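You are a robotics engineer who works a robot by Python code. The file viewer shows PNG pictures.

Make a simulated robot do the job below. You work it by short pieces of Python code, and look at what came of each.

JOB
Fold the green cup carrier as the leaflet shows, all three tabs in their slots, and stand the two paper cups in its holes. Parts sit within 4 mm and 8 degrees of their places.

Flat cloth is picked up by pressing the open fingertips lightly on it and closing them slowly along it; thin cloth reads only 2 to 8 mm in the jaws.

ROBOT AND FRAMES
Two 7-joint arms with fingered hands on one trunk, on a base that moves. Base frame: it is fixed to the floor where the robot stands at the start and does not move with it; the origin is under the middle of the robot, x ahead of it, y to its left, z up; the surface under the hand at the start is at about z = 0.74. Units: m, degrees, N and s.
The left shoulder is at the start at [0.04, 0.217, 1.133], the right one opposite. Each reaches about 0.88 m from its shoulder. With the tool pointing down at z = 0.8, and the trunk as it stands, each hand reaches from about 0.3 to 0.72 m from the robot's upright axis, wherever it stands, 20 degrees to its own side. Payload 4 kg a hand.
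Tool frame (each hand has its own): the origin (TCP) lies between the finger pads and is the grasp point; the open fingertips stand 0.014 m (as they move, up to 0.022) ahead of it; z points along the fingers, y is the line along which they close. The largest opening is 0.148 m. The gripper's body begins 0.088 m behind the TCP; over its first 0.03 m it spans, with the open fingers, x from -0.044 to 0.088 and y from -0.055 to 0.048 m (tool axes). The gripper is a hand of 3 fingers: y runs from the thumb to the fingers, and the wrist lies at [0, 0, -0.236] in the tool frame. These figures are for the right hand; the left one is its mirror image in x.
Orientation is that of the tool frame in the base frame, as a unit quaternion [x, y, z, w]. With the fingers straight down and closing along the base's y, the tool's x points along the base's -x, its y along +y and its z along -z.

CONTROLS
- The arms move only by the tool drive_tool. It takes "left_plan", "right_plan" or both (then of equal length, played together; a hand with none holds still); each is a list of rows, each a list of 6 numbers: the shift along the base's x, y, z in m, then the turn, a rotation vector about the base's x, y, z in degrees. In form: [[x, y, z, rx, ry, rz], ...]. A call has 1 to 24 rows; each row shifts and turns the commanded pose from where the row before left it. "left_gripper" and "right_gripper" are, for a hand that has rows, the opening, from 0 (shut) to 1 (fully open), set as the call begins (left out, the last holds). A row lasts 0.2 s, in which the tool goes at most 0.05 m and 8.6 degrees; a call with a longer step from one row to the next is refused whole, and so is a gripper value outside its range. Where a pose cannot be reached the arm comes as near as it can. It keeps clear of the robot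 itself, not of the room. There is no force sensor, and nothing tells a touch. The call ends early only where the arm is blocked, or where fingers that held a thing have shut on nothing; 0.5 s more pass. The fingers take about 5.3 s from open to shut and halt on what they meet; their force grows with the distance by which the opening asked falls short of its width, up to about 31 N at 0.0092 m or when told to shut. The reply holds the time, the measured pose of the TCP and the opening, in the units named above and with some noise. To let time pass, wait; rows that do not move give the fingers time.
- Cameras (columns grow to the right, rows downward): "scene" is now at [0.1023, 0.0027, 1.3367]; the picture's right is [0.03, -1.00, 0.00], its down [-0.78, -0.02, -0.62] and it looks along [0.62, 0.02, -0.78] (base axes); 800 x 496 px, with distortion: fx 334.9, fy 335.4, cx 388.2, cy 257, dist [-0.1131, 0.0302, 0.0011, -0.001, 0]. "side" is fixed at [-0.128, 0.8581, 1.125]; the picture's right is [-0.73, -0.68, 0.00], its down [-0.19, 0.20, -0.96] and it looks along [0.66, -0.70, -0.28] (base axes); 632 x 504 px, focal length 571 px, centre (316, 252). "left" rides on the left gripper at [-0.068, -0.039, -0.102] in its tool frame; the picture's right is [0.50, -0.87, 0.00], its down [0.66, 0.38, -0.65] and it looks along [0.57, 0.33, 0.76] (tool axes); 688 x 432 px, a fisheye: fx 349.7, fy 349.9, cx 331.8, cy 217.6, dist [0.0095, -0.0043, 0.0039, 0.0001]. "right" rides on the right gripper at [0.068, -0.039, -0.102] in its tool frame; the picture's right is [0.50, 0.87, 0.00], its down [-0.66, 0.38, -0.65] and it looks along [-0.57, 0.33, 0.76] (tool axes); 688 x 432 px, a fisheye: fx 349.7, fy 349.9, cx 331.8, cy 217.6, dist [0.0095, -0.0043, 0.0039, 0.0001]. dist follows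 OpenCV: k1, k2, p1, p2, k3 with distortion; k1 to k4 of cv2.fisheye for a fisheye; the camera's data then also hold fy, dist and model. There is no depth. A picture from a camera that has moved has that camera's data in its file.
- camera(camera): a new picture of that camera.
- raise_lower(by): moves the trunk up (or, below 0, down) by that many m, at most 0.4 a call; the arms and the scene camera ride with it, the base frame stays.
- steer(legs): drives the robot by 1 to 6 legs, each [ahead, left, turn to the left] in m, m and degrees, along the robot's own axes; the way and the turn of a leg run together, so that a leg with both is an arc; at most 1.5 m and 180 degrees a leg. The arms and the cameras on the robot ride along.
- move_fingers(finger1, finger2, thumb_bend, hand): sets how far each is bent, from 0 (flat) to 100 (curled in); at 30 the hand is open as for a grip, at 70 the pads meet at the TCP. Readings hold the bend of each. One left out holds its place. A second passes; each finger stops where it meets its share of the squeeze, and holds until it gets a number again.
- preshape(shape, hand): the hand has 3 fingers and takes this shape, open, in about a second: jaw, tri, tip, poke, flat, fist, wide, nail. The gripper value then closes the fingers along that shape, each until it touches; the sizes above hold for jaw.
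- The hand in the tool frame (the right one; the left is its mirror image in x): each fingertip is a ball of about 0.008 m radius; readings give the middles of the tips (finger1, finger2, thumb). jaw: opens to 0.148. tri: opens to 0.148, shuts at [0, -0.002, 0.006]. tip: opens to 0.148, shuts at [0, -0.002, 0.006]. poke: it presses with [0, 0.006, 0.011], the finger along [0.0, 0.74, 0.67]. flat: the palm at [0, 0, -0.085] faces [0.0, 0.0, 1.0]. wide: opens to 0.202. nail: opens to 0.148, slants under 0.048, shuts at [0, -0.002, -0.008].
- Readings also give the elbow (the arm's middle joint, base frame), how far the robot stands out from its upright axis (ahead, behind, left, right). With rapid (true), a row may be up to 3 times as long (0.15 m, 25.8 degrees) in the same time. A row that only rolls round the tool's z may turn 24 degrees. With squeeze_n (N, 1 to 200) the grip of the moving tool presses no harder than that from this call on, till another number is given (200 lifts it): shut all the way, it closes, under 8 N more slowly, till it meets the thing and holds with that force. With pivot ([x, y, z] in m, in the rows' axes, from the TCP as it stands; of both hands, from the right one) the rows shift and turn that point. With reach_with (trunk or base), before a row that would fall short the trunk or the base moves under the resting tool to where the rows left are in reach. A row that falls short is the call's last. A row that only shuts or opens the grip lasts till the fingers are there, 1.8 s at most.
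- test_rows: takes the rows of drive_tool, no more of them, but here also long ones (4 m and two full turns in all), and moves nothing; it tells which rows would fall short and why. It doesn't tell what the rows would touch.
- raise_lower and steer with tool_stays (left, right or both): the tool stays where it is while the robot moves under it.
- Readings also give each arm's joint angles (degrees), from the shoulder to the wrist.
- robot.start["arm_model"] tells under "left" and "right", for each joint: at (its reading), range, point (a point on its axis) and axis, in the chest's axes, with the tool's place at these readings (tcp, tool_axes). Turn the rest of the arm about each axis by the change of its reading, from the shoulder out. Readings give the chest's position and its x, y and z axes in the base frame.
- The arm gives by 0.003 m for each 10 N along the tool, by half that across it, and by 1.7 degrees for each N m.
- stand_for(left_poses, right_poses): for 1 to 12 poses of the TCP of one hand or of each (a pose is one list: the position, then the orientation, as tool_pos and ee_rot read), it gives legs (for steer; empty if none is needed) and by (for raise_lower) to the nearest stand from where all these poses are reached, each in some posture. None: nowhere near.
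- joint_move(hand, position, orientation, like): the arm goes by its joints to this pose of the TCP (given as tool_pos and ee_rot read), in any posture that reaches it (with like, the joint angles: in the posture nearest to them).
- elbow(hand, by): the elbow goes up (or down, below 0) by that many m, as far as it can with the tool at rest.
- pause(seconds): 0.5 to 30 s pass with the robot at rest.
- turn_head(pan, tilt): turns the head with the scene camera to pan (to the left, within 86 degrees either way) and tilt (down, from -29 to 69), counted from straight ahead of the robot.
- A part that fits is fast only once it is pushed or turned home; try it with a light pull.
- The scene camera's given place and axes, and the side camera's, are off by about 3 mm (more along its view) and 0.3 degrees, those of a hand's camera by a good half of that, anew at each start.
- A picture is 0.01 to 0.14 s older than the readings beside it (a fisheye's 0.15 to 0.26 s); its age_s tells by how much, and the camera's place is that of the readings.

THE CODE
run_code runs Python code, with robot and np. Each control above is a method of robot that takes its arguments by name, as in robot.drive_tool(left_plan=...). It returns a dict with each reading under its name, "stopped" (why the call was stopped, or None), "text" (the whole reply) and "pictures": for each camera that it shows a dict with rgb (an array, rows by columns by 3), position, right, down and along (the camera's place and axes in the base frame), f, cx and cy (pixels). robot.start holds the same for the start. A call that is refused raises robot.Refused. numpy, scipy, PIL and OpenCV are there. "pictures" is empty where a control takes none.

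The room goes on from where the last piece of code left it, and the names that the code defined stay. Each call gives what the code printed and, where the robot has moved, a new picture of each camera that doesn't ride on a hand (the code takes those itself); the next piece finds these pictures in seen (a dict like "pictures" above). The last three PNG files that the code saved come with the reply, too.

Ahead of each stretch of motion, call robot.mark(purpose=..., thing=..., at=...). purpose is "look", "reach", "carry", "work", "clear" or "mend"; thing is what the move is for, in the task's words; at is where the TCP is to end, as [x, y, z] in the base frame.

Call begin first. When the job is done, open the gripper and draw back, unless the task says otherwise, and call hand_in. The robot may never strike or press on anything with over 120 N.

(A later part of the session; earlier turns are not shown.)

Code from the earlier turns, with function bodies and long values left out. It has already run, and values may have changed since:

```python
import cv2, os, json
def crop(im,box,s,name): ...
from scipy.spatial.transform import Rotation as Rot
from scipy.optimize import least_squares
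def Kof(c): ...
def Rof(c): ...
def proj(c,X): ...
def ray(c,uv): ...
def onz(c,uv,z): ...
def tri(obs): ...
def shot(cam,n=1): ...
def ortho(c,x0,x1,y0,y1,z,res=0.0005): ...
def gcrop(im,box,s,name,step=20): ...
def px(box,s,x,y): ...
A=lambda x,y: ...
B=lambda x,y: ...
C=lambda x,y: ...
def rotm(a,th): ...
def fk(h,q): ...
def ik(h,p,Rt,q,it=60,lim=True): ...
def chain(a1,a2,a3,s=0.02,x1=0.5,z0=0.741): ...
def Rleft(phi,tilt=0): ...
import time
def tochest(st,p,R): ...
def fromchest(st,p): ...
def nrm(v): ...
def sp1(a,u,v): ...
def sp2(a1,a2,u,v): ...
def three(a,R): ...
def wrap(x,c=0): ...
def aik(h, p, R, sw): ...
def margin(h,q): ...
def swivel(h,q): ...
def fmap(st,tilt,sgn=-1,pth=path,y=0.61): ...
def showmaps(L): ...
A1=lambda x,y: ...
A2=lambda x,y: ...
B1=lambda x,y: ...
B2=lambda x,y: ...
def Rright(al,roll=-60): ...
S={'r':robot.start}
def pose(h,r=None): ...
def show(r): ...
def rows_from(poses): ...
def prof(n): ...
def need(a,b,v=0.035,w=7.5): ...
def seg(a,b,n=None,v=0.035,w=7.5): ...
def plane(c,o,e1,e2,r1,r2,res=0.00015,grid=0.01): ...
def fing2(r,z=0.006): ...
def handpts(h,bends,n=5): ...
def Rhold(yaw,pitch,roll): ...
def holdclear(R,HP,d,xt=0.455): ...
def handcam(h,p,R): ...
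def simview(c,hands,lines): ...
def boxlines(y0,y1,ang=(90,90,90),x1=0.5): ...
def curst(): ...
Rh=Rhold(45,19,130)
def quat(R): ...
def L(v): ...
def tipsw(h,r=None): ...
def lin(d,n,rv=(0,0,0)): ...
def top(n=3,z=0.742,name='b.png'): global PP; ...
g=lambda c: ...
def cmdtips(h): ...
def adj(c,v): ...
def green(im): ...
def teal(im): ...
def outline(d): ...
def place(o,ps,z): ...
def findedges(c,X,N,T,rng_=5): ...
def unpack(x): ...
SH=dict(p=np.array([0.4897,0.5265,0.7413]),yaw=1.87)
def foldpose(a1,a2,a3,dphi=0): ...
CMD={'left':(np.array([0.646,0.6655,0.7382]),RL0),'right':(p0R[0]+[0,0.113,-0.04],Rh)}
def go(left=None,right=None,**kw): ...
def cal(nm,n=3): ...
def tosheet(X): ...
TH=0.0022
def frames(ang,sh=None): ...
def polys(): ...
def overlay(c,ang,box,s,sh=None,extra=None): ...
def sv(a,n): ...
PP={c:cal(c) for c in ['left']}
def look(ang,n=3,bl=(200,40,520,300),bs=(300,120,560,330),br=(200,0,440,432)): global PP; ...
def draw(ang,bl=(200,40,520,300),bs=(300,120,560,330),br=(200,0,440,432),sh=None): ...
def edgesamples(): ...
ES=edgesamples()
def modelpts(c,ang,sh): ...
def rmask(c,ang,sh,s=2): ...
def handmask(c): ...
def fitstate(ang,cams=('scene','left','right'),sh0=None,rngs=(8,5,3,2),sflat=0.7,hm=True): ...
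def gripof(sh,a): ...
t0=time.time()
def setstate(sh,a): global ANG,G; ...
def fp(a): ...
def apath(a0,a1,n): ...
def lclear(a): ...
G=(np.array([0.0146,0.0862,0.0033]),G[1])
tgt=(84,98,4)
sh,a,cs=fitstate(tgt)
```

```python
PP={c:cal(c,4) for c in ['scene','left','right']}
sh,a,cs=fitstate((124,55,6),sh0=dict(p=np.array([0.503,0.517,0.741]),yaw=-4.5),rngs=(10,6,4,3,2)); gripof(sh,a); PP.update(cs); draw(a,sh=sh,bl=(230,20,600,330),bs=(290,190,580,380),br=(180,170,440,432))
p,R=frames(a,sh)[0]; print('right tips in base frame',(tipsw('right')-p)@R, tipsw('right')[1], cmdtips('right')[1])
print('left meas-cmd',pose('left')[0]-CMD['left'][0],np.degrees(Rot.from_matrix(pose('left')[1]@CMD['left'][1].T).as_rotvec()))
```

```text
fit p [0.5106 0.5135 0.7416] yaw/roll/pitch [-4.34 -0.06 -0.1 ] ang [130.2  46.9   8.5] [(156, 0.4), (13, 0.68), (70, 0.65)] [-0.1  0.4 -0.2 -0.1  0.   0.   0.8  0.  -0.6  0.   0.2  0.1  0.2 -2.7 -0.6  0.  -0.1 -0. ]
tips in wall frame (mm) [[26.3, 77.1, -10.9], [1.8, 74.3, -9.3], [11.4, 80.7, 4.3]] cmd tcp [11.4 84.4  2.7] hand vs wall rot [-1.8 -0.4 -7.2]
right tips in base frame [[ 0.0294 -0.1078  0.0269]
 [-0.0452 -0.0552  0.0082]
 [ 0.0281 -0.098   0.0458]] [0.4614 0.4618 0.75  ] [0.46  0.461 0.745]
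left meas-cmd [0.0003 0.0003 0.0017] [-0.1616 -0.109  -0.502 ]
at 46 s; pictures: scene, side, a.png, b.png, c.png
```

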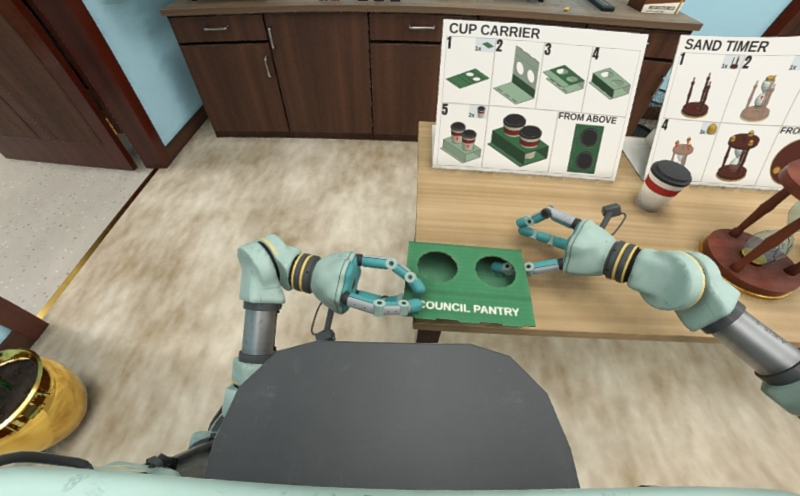

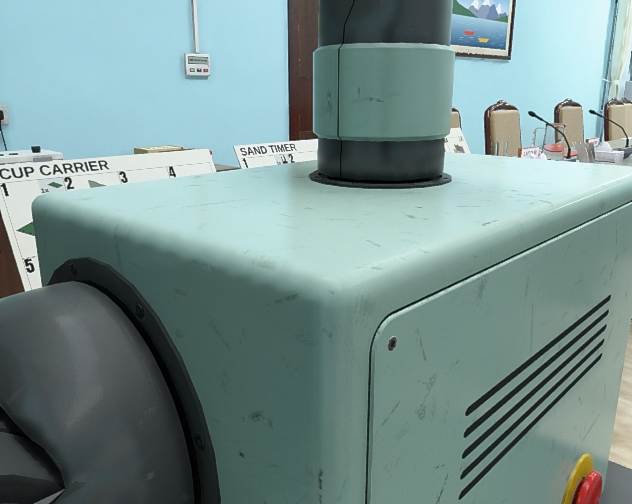

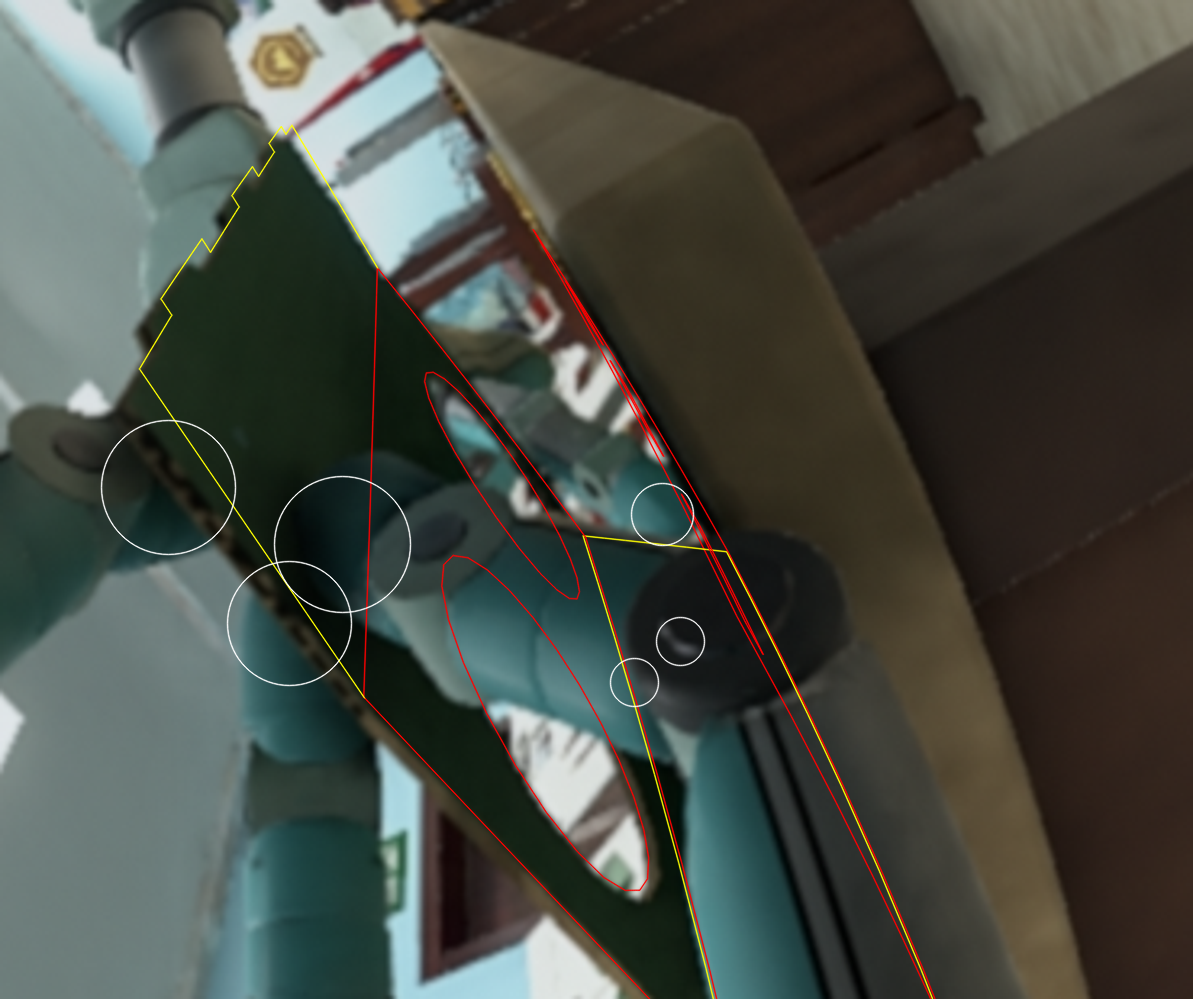

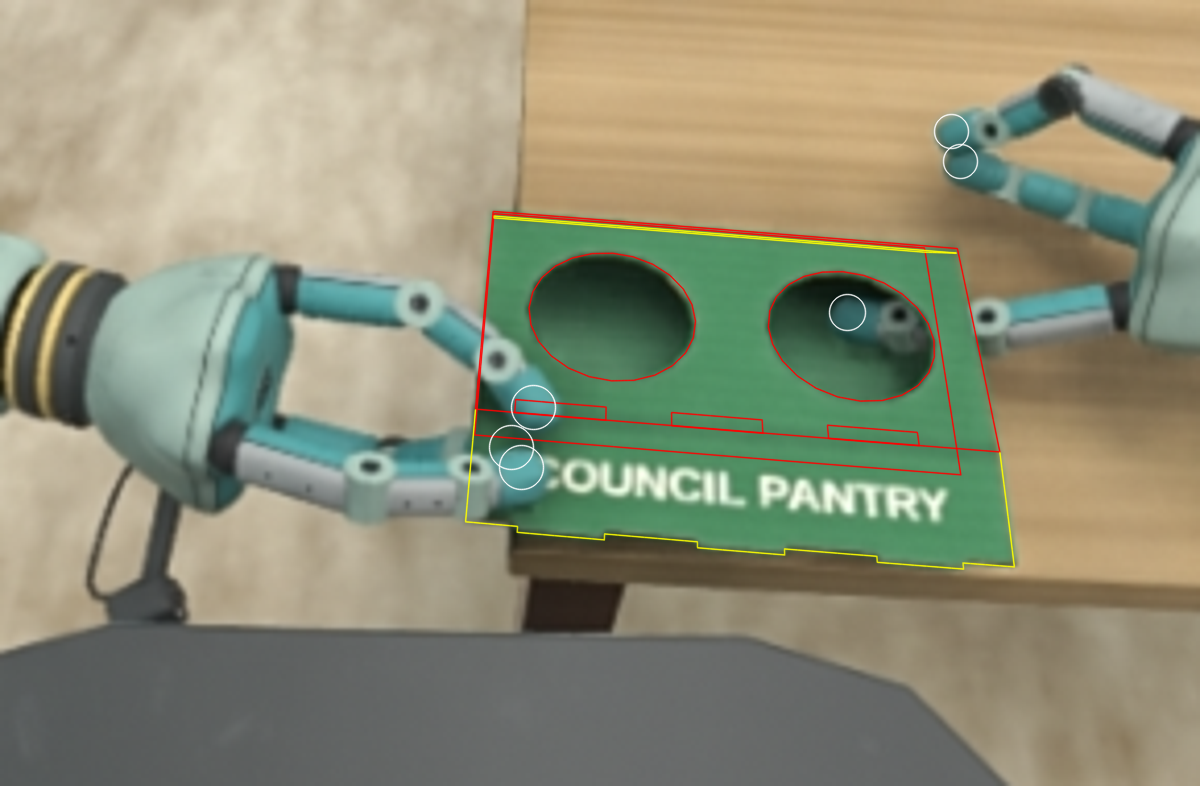

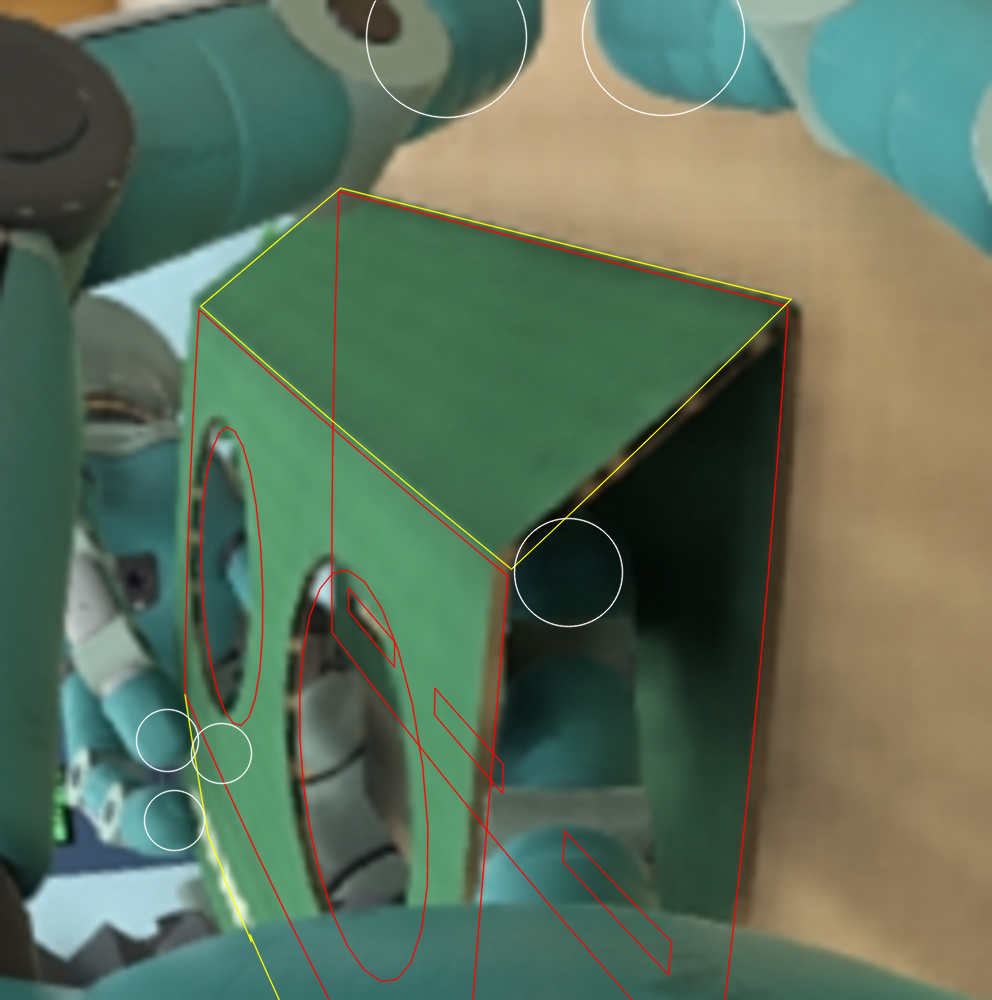

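```python
SHM,AM_=sh,a
def rstate():
    p,R=pose('right'); t=np.array(S['r']['right_fingertips'][1])
    print('right give',np.round((p-CMD['right'][0])*1000,1),np.round(np.degrees(Rot.from_matrix(R@CMD['right'][1].T).as_rotvec()),2),'finger r/lat/z',np.round(np.array([t@[-.866,.5,0],t@[-.5,-.866,0],t[2]])*1000,1),'tip',tipsw('right')[1])
def lstate():
    print('left give',np.round((pose('left')[0]-CMD['left'][0])*1000,1),np.round(np.degrees(Rot.from_matrix(pose('left')[1]@CMD['left'][1].T).as_rotvec()),2))
CMD['right']=(CMD['right'][0]+[0,0,0.001],CMD['right'][1])
rstate()
robot.mark(purpose='mend',thing='base of the green cup carrier: hold it more firmly',at=L(CMD['right'][0]-[0,0,0.006]))
r=go(right=seg(CMD['right'],(CMD['right'][0]-[0,0,0.006],Rh),3)[1:]); rstate()
PP={c:cal(c,2) for c in ['scene','left','right']}
draw(a,sh=sh,bl=(230,20,600,330),bs=(290,190,800,420),br=(180,100,560,432))
```

```text
right give [1.1 0.2 3.6] [ 1.06  0.75 -0.11] finger r/lat/z [86.5 -0.4  4.2] tip [0.4614 0.4618 0.75  ]
stopped: None t 46.4 base [0.0171, 0.6349, 0.2] chest [0.0189, 0.6323, 1.0035]
  left [0.3779, 0.6086, 0.7791] [0.713, -0.114, -0.04, 0.69] w 0.0063 bend [63.0, 65.0, 70.0] 
    tips [[-0.014, 0.0123, 0.0094], [0.0106, 0.0106, 0.0087], [0.0002, -0.0031, 0.0042]] q [15.0, 1.0, -3.3, 109.3, 137.0, -121.8, -19.7] elb [0.1804, 0.8556, 0.6576]
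  right [0.5216, 0.4061, 0.7753] [0.718, -0.382, 0.163, -0.558] w 0.0052 bend [68.0, 27.0, 68.0] 
    tips [[0.0104, 0.0059, 0.006], [-0.0754, 0.0411, 0.0057], [-0.0007, -0.0123, 0.0062]] q [13.8, 63.0, -24.5, 120.3, -108.3, 29.7, -13.2] elb [0.1269, 0.1003, 0.8402]
right give [-0.4 -1.6  7. ] [1.23 1.09 0.14] finger r/lat/z [85.8  2.1  5.7] tip [0.4609 0.4616 0.7499]
at 46 s; pictures: scene, side, a.png, b.png, c.png
```

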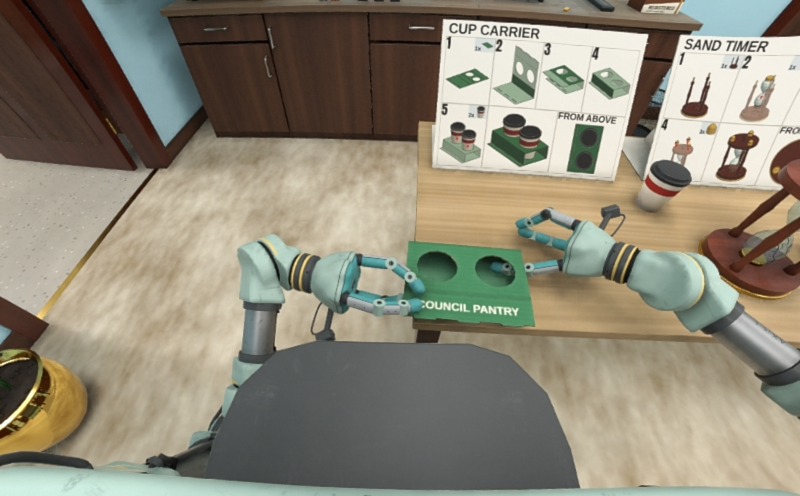

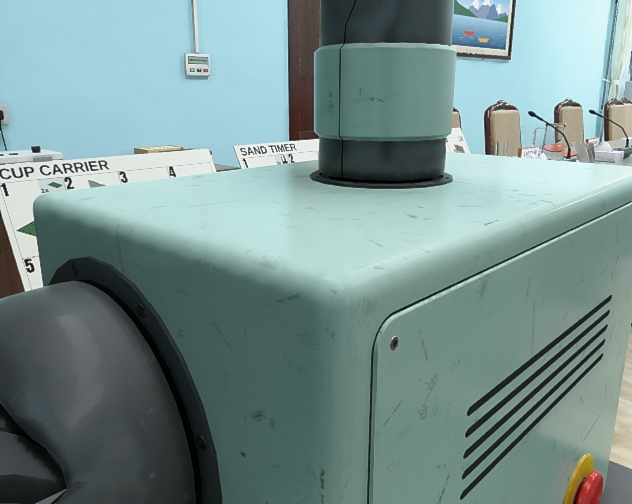

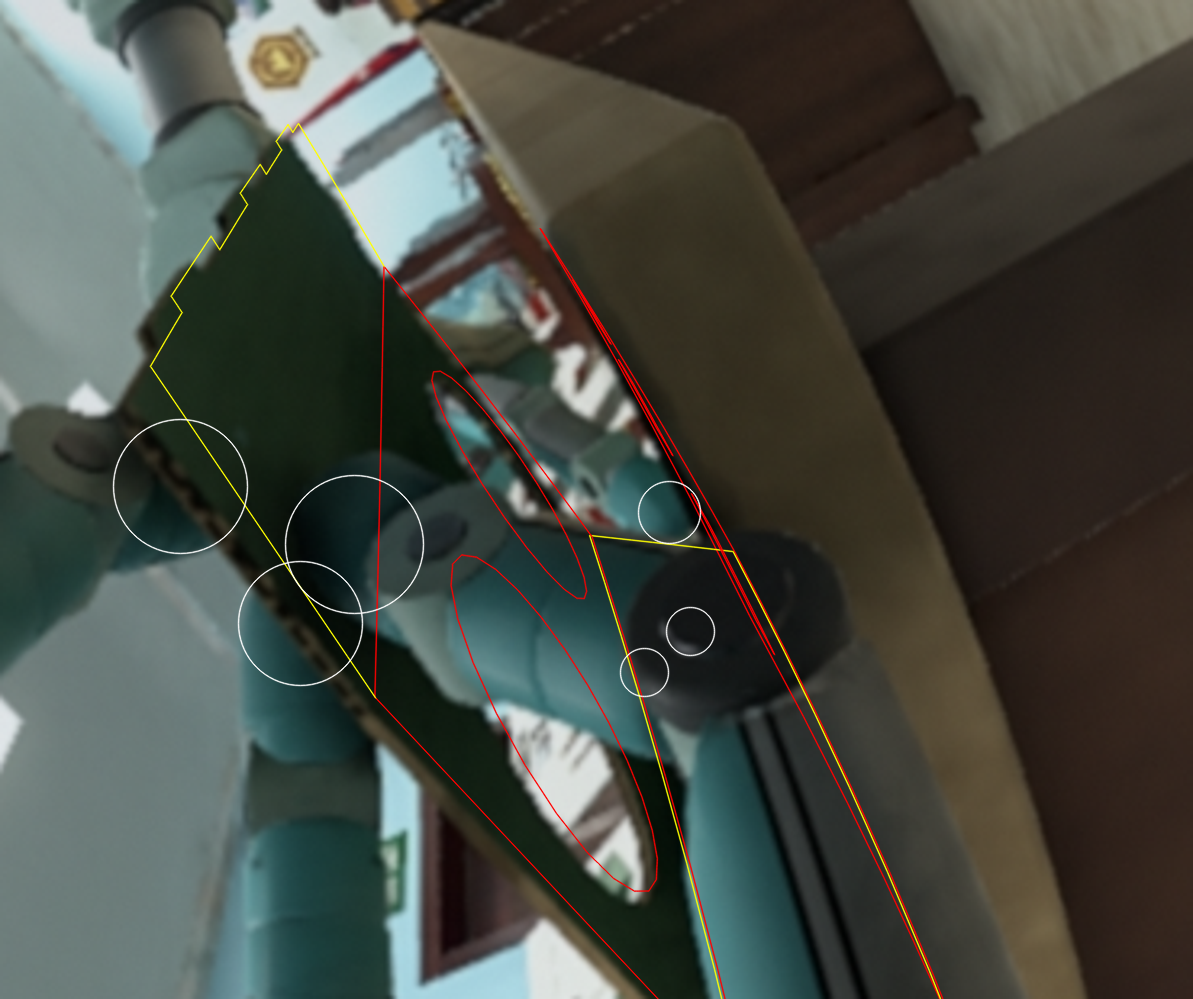

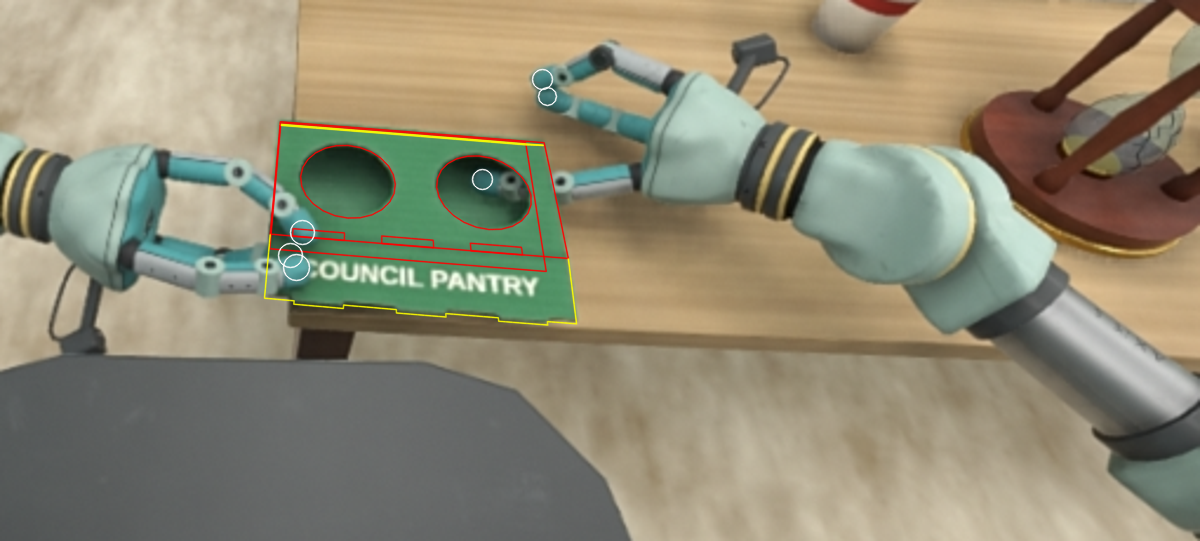

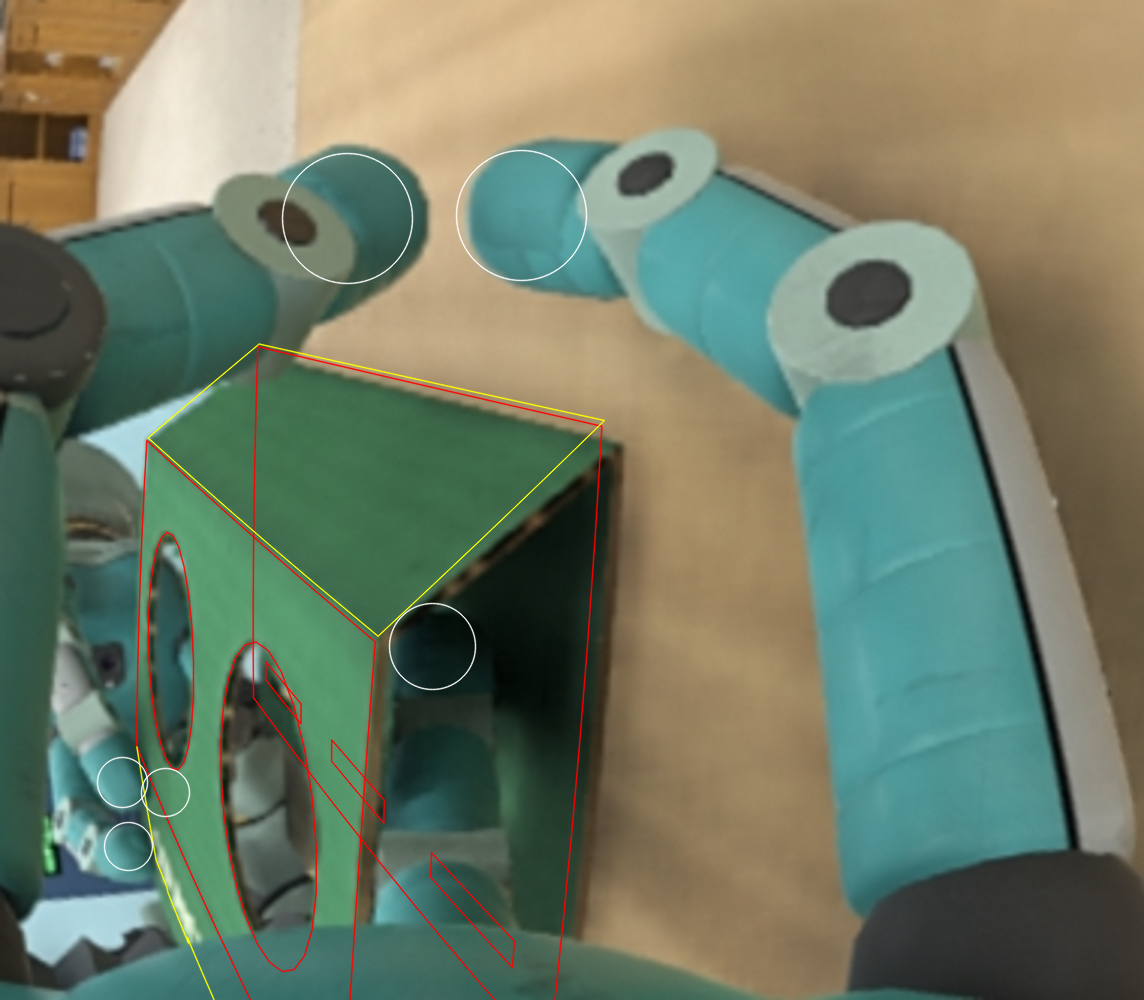

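```python
setstate(SHM,[130.2,46.9,4.5])
tgt=(86,52,4.5)
robot.mark(purpose='mend',thing='green cup carrier: stand the rear wall upright',at=L(fp(tgt)[0]))
r=go(left=[fp(t) for t in apath(ANG,tgt,11)]); rstate(); lstate()
look(tgt)
sh,a,cs=fitstate(tgt,rngs=(12,8,5,3,2)); gripof(sh,a); PP.update(cs); draw(a,sh=sh,bl=(230,20,600,330),bs=(290,170,580,360),br=(100,150,440,432))
```

```text
tips in wall frame (mm) [[26.8, 77.1, -9.0], [2.3, 74.3, -9.2], [10.8, 80.7, 5.1]] cmd tcp [11.2 84.4  3.5] hand vs wall rot [-1.6 -4.4 -7.3]
stopped: None t 49.0 base [0.0171, 0.6349, 0.2] chest [0.0198, 0.6322, 1.0028]
  left [0.4343, 0.6051, 0.859] [0.679, 0.124, -0.277, 0.669] w 0.0064 bend [63.0, 65.0, 70.0] 
    tips [[-0.014, 0.0123, 0.0094], [0.0106, 0.0106, 0.0087], [0.0002, -0.0031, 0.0042]] q [27.9, 5.6, -9.3, 102.8, 137.2, -106.0, 15.3] elb [0.2567, 0.8821, 0.6969]
  right [0.5215, 0.4079, 0.7745] [0.718, -0.382, 0.163, -0.559] w 0.0052 bend [68.0, 27.0, 68.0] 
    tips [[0.0104, 0.0059, 0.006], [-0.0746, 0.0408, 0.0044], [-0.0007, -0.0123, 0.0062]] q [13.8, 63.0, -24.5, 120.4, -108.3, 29.8, -13.1] elb [0.1321, 0.0967, 0.8386]
right give [-0.5  0.2  6.2] [1.31 1.04 0.16] finger r/lat/z [85.   2.   4.4] tip [0.4606 0.462  0.7497]
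left give [-0.7  1.2  2.1] [-0.08 -0.34 -0.27]
fit p [0.5072 0.5143 0.7397] yaw/roll/pitch [-4.35  0.08 -0.04] ang [82.4 55.4  7.5] [(84, 0.48), (105, 0.79), (55, 0.51)] [-0.2 -0.3 -0.4  0.  -0.   0.   0.2 -0.7 -0.1  0.1  0.   0.1  0.3 -0.9 -0.7 -0.3  0.  -0. ]
tips in wall frame (mm) [[29.3, 77.4, -11.0], [4.8, 74.7, -10.0], [14.0, 81.0, 3.8]] cmd tcp [11.8 83.9  1.9] hand vs wall rot [-1.7 -1.7 -7.2]
at 49 s; pictures: scene, side, a.png, b.png, c.png
```

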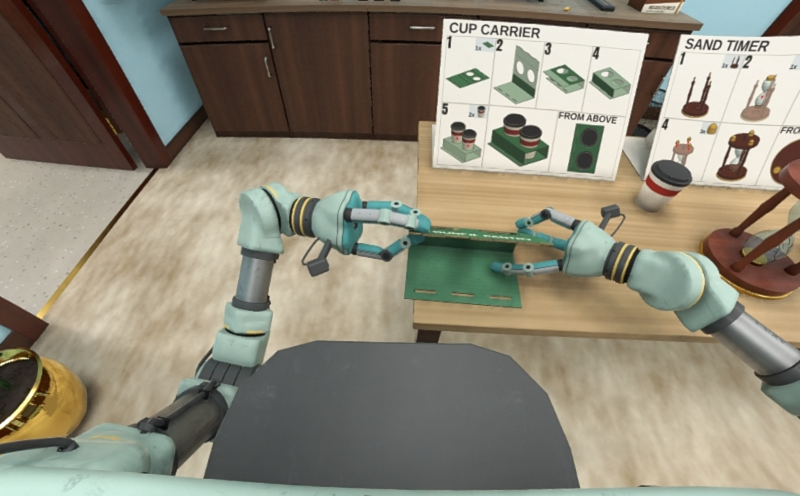

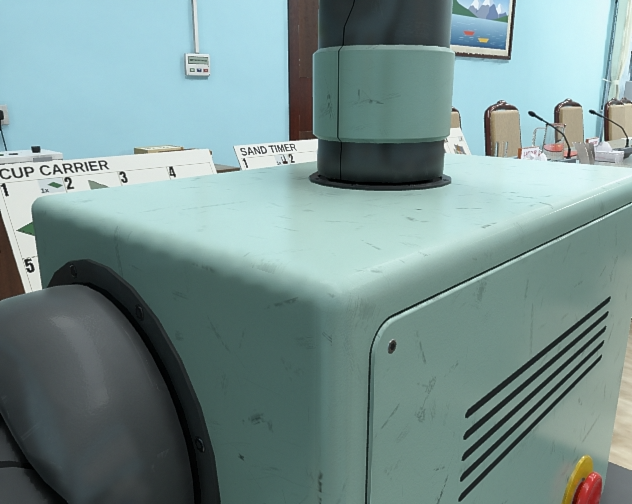

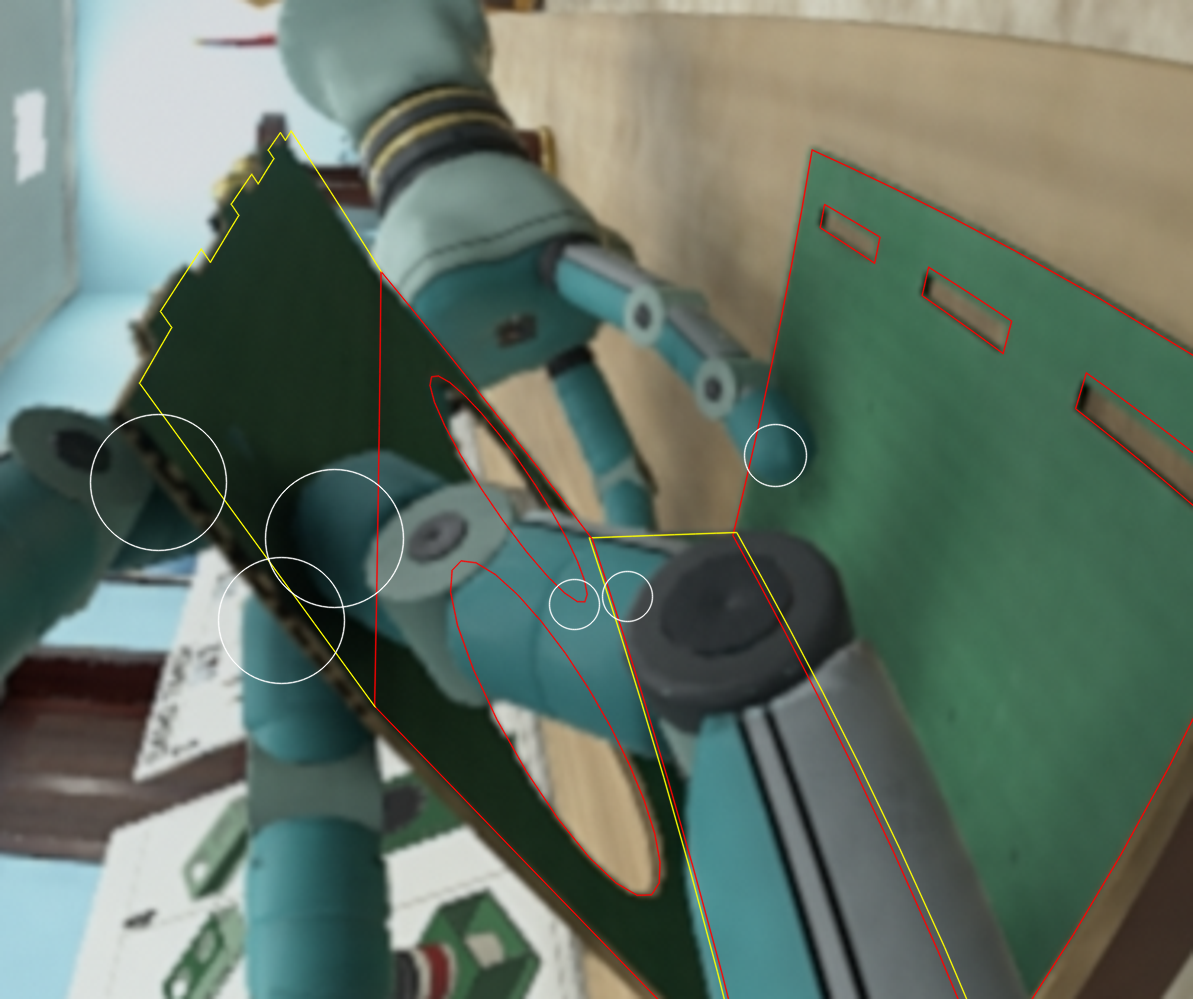

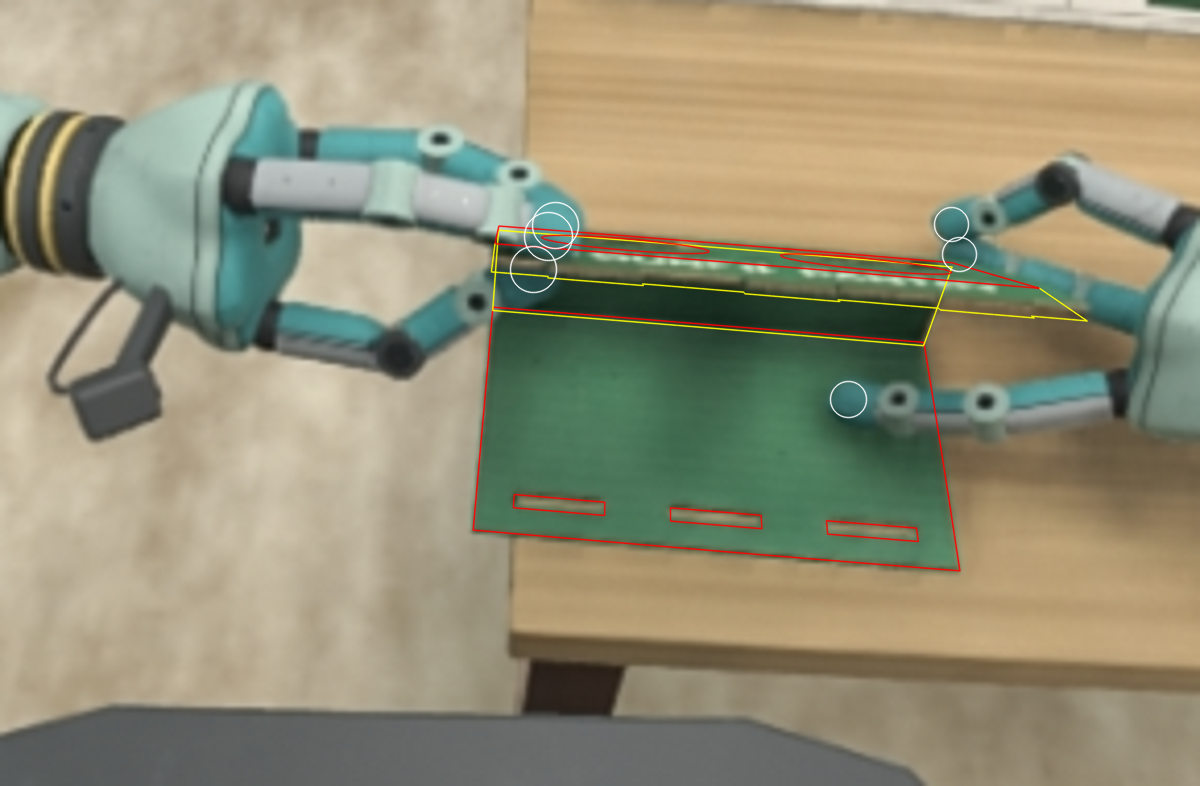

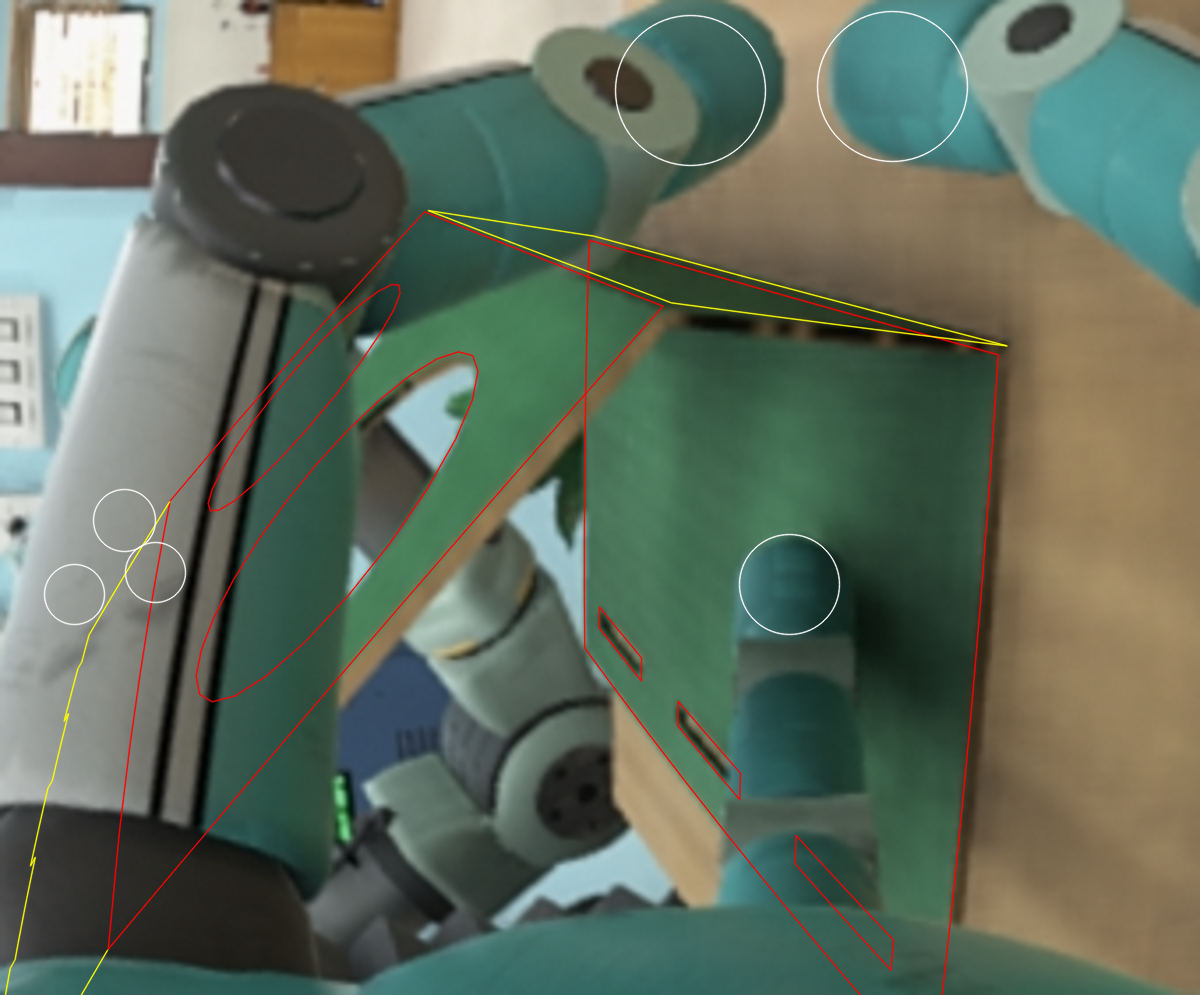

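```python
setstate(sh,[a[0],a[1],5.0])
tgt=(85,78,5)
robot.mark(purpose='work',thing='green cup carrier: fold the top over',at=L(fp((85,96,5))[0]))
r=go(left=[fp(t) for t in apath(ANG,tgt,8)]); rstate(); lstate()
look(tgt)
sh,a,cs=fitstate(tgt,rngs=(12,8,5,3,2)); gripof(sh,a); PP.update(cs); draw(a,sh=sh,bl=(230,20,600,330),bs=(290,170,580,360),br=(100,150,440,432))
```

```text
tips in wall frame (mm) [[29.7, 77.4, -9.7], [5.2, 74.7, -9.8], [13.8, 81.0, 4.4]] cmd tcp [11.7 83.9  2.4] hand vs wall rot [-1.5 -4.1 -7.2]
stopped: None t 51.2 base [0.0171, 0.6349, 0.2] chest [0.0196, 0.632, 1.0029]
  left [0.4093, 0.6053, 0.8178] [0.71, -0.027, -0.125, 0.692] w 0.0063 bend [63.0, 65.0, 70.0] 
    tips [[-0.014, 0.0123, 0.0094], [0.0106, 0.0106, 0.0087], [0.0002, -0.0031, 0.0042]] q [21.8, 2.2, -5.1, 105.9, 137.0, -116.5, -5.6] elb [0.2191, 0.8593, 0.6784]
  right [0.5215, 0.4079, 0.7745] [0.718, -0.382, 0.162, -0.559] w 0.0052 bend [68.0, 27.0, 68.0] 
    tips [[0.0104, 0.0059, 0.006], [-0.0746, 0.0408, 0.0044], [-0.0007, -0.0123, 0.0062]] q [13.8, 62.9, -24.5, 120.4, -108.4, 29.8, -13.0] elb [0.1306, 0.0981, 0.8406]
right give [-0.5  0.2  6.2] [1.36 1.12 0.22] finger r/lat/z [85.   2.   4.4] tip [0.4605 0.4619 0.7498]
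left give [-0.9 -0.6  2.6] [-0.08 -0.06 -0.08]
fit p [0.5076 0.5138 0.7401] yaw/roll/pitch [-4.33 -0.01  0.13] ang [85.6 75.9  5.7] [(123, 0.38), (90, 0.62), (68, 0.57)] [-0.1 -0.4 -0.2  0.   0.  -0.  -0.5 -0.5 -1.   0.1 -0.  -0.1  0.8 -0.5 -0.8 -0.  -0.1 -0.1]
tips in wall frame (mm) [[29.4, 76.1, -9.0], [4.9, 73.4, -9.3], [13.4, 79.7, 5.0]] cmd tcp [11.9 84.5  4.1] hand vs wall rot [-1.5 -4.8 -7.2]
at 51 s; pictures: scene, side, a.png, b.png, c.png
```

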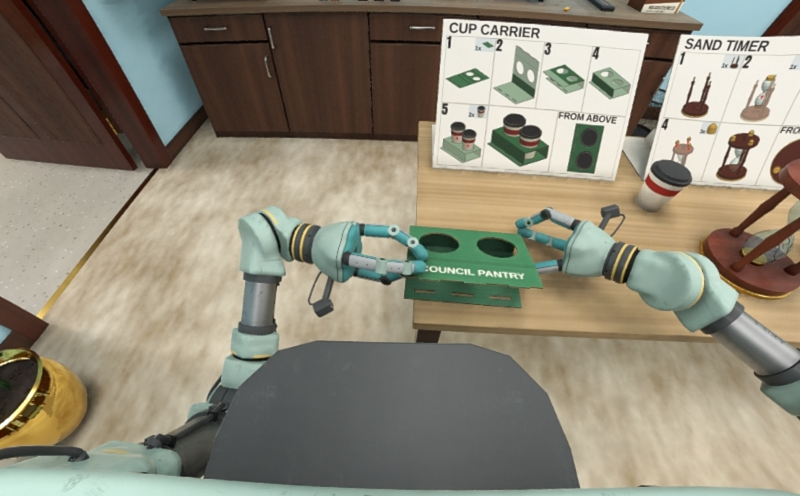

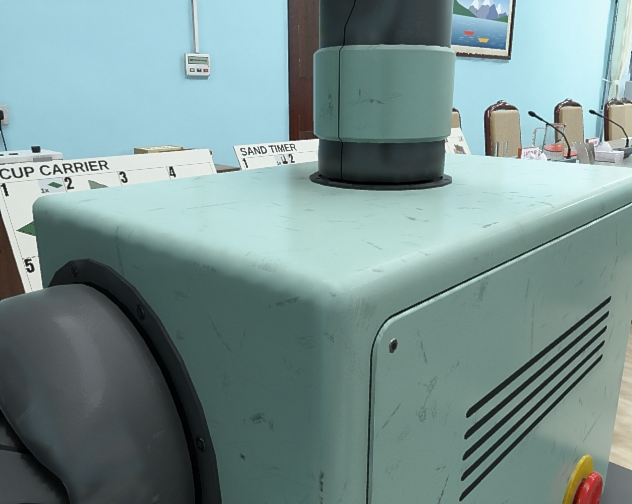

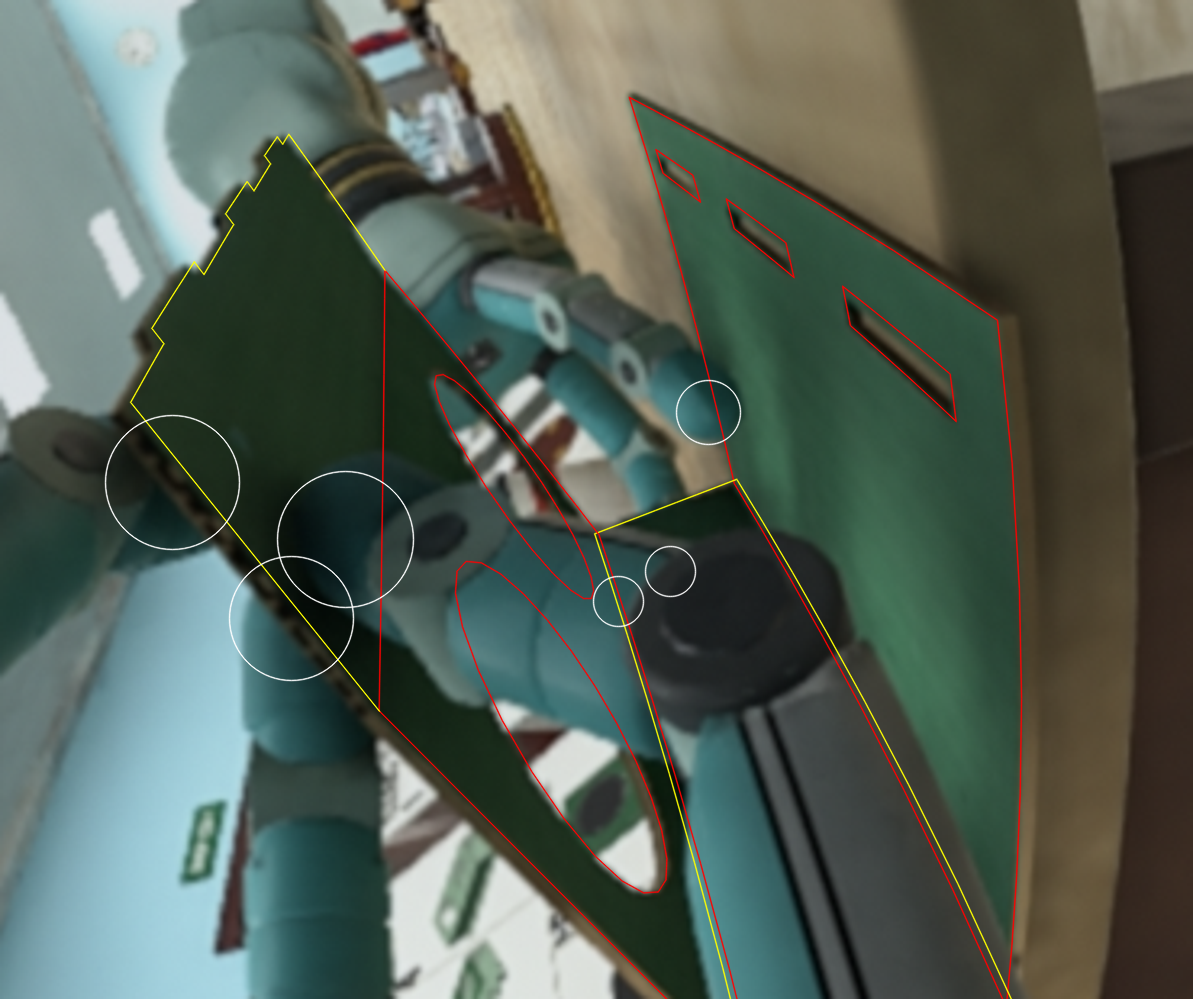

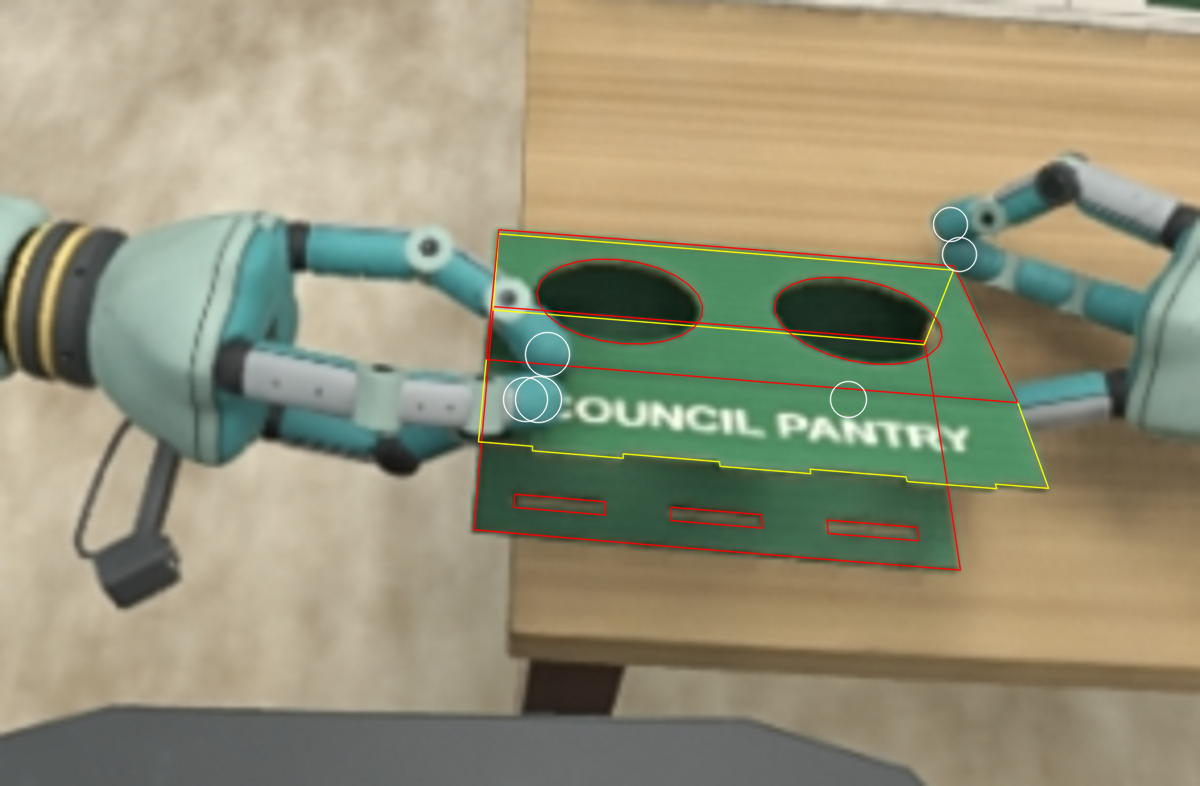

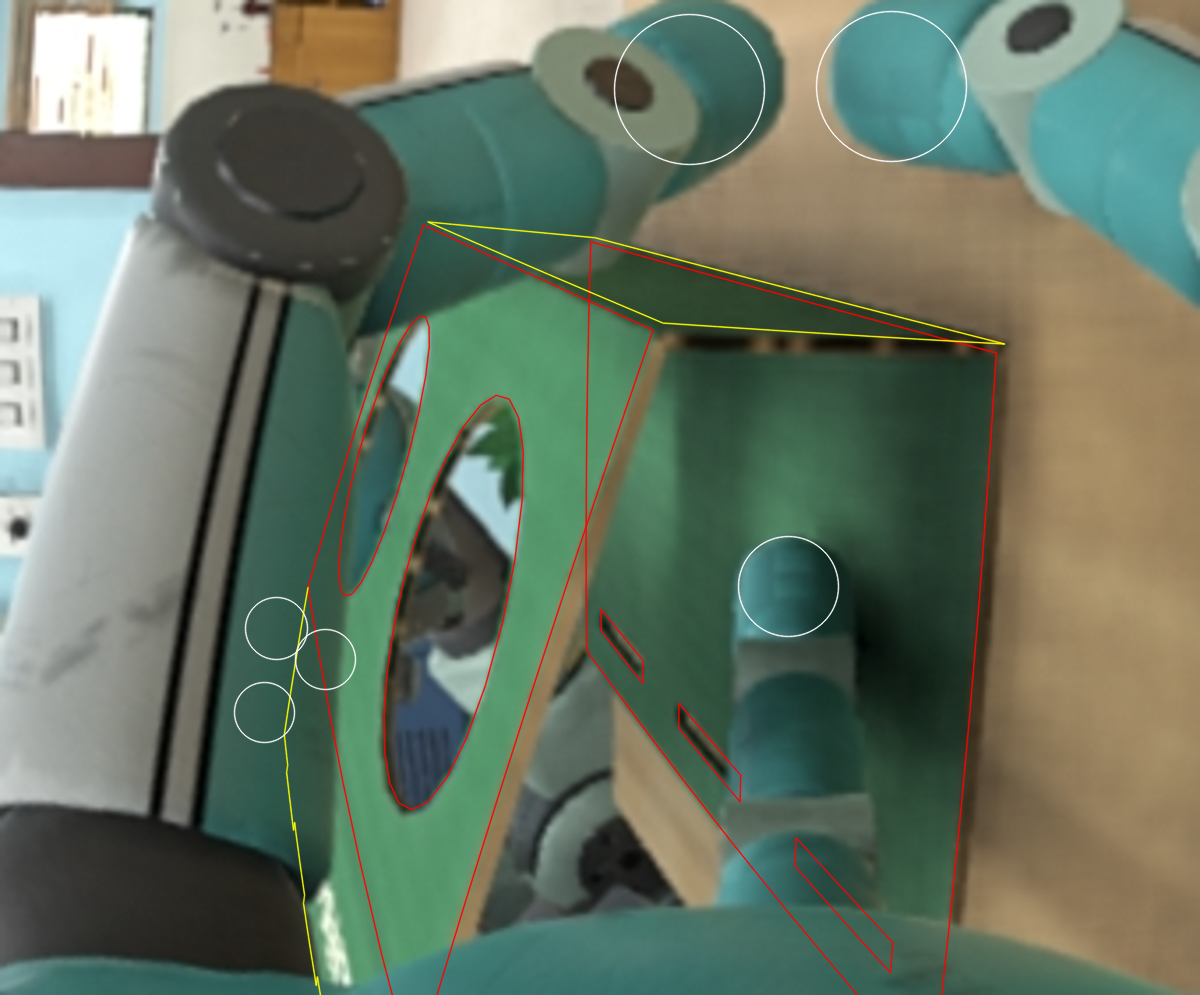

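```python
setstate(sh,a)
def newG(s0,v0,tilt,yoff=-0.0015,zt=0.005):
    R=Rleft(0,tilt); return np.array([s0,v0,0])-R@np.array([0,yoff,zt]),R
G=newG(0.0185,0.0865,11)
tp=fp(ANG); print(tp[0]-CMD['left'][0])
robot.mark(purpose='mend',thing='tab wall of the green cup carrier: reseat the pinch',at=L(tp[0]))
c0=CMD['left']; n_=frames(ANG)[3][1][:,2]
w1=(c0[0]-n_*0.002,c0[1]); w2=(c0[0]-n_*0.005,c0[1])
r=go(left=[w1,w2]+seg(w2,(tp[0]-n_*0.002,tp[1]),4)[1:],left_gripper=0.12); rstate(); lstate()
look(ANG)
sh,a,cs=fitstate(ANG,rngs=(12,8,5,3,2)); gripof(sh,a); PP.update(cs); draw(a,sh=sh,bl=(230,20,600,330),bs=(290,170,580,360),br=(100,150,440,432))
```

```text
tips in wall frame (mm) [[29.4, 76.1, -9.0], [4.9, 73.4, -9.3], [13.4, 79.7, 5.0]] cmd tcp [11.9 84.5  4.1] hand vs wall rot [-1.5 -4.8 -7.2]
[-0.0036  0.0072  0.0078]
stopped: None t 52.8 base [0.0171, 0.6349, 0.2] chest [0.0215, 0.6323, 1.0027]
  left [0.4077, 0.6122, 0.8255] [0.692, -0.015, -0.173, 0.701] w 0.0191 bend [64.0, 65.0, 65.0] 
    tips [[-0.0165, 0.0102, 0.0062], [0.0151, 0.0093, 0.0067], [0.0, -0.0176, 0.0065]] q [22.9, 3.9, -6.5, 103.6, 141.5, -115.0, -3.4] elb [0.2275, 0.8733, 0.6773]
  right [0.5216, 0.4078, 0.7742] [0.718, -0.382, 0.162, -0.559] w 0.0052 bend [68.0, 27.0, 68.0] 
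    tips [[0.0104, 0.0059, 0.006], [-0.0746, 0.0408, 0.0044], [-0.0007, -0.0123, 0.0062]] q [13.8, 62.9, -24.4, 120.5, -108.6, 29.8, -12.8] elb [0.1306, 0.0981, 0.8406]
right give [-0.4  0.1  5.9] [1.36 1.12 0.22] finger r/lat/z [85.   2.   4.4] tip [0.4606 0.4618 0.7495]
left give [ 0.6 -0.8  0.5] [ 0.01  0.02 -0.04]
fit p [0.5068 0.5145 0.7407] yaw/roll/pitch [-4.34 -0.07 -0.24] ang [102.9  55.5   1. ] [(115, 0.48), (89, 0.73), (64, 0.54)] [ 0.  -0.3  0.1  0.   0.   0.  -0.6 -1.2 -0.9  0.1 -0.2  0.8  0.  -0.2 -0.4 -0.2 -0.1  0.2]
tips in wall frame (mm) [[23.2, 86.8, -10.0], [-7.5, 80.3, -13.4], [3.4, 83.4, 15.3]] cmd tcp [ 5.  90.6 -1.6] hand vs wall rot [ 0.2 -8.  -4. ]
at 53 s; pictures: scene, side, a.png, b.png, c.png
```

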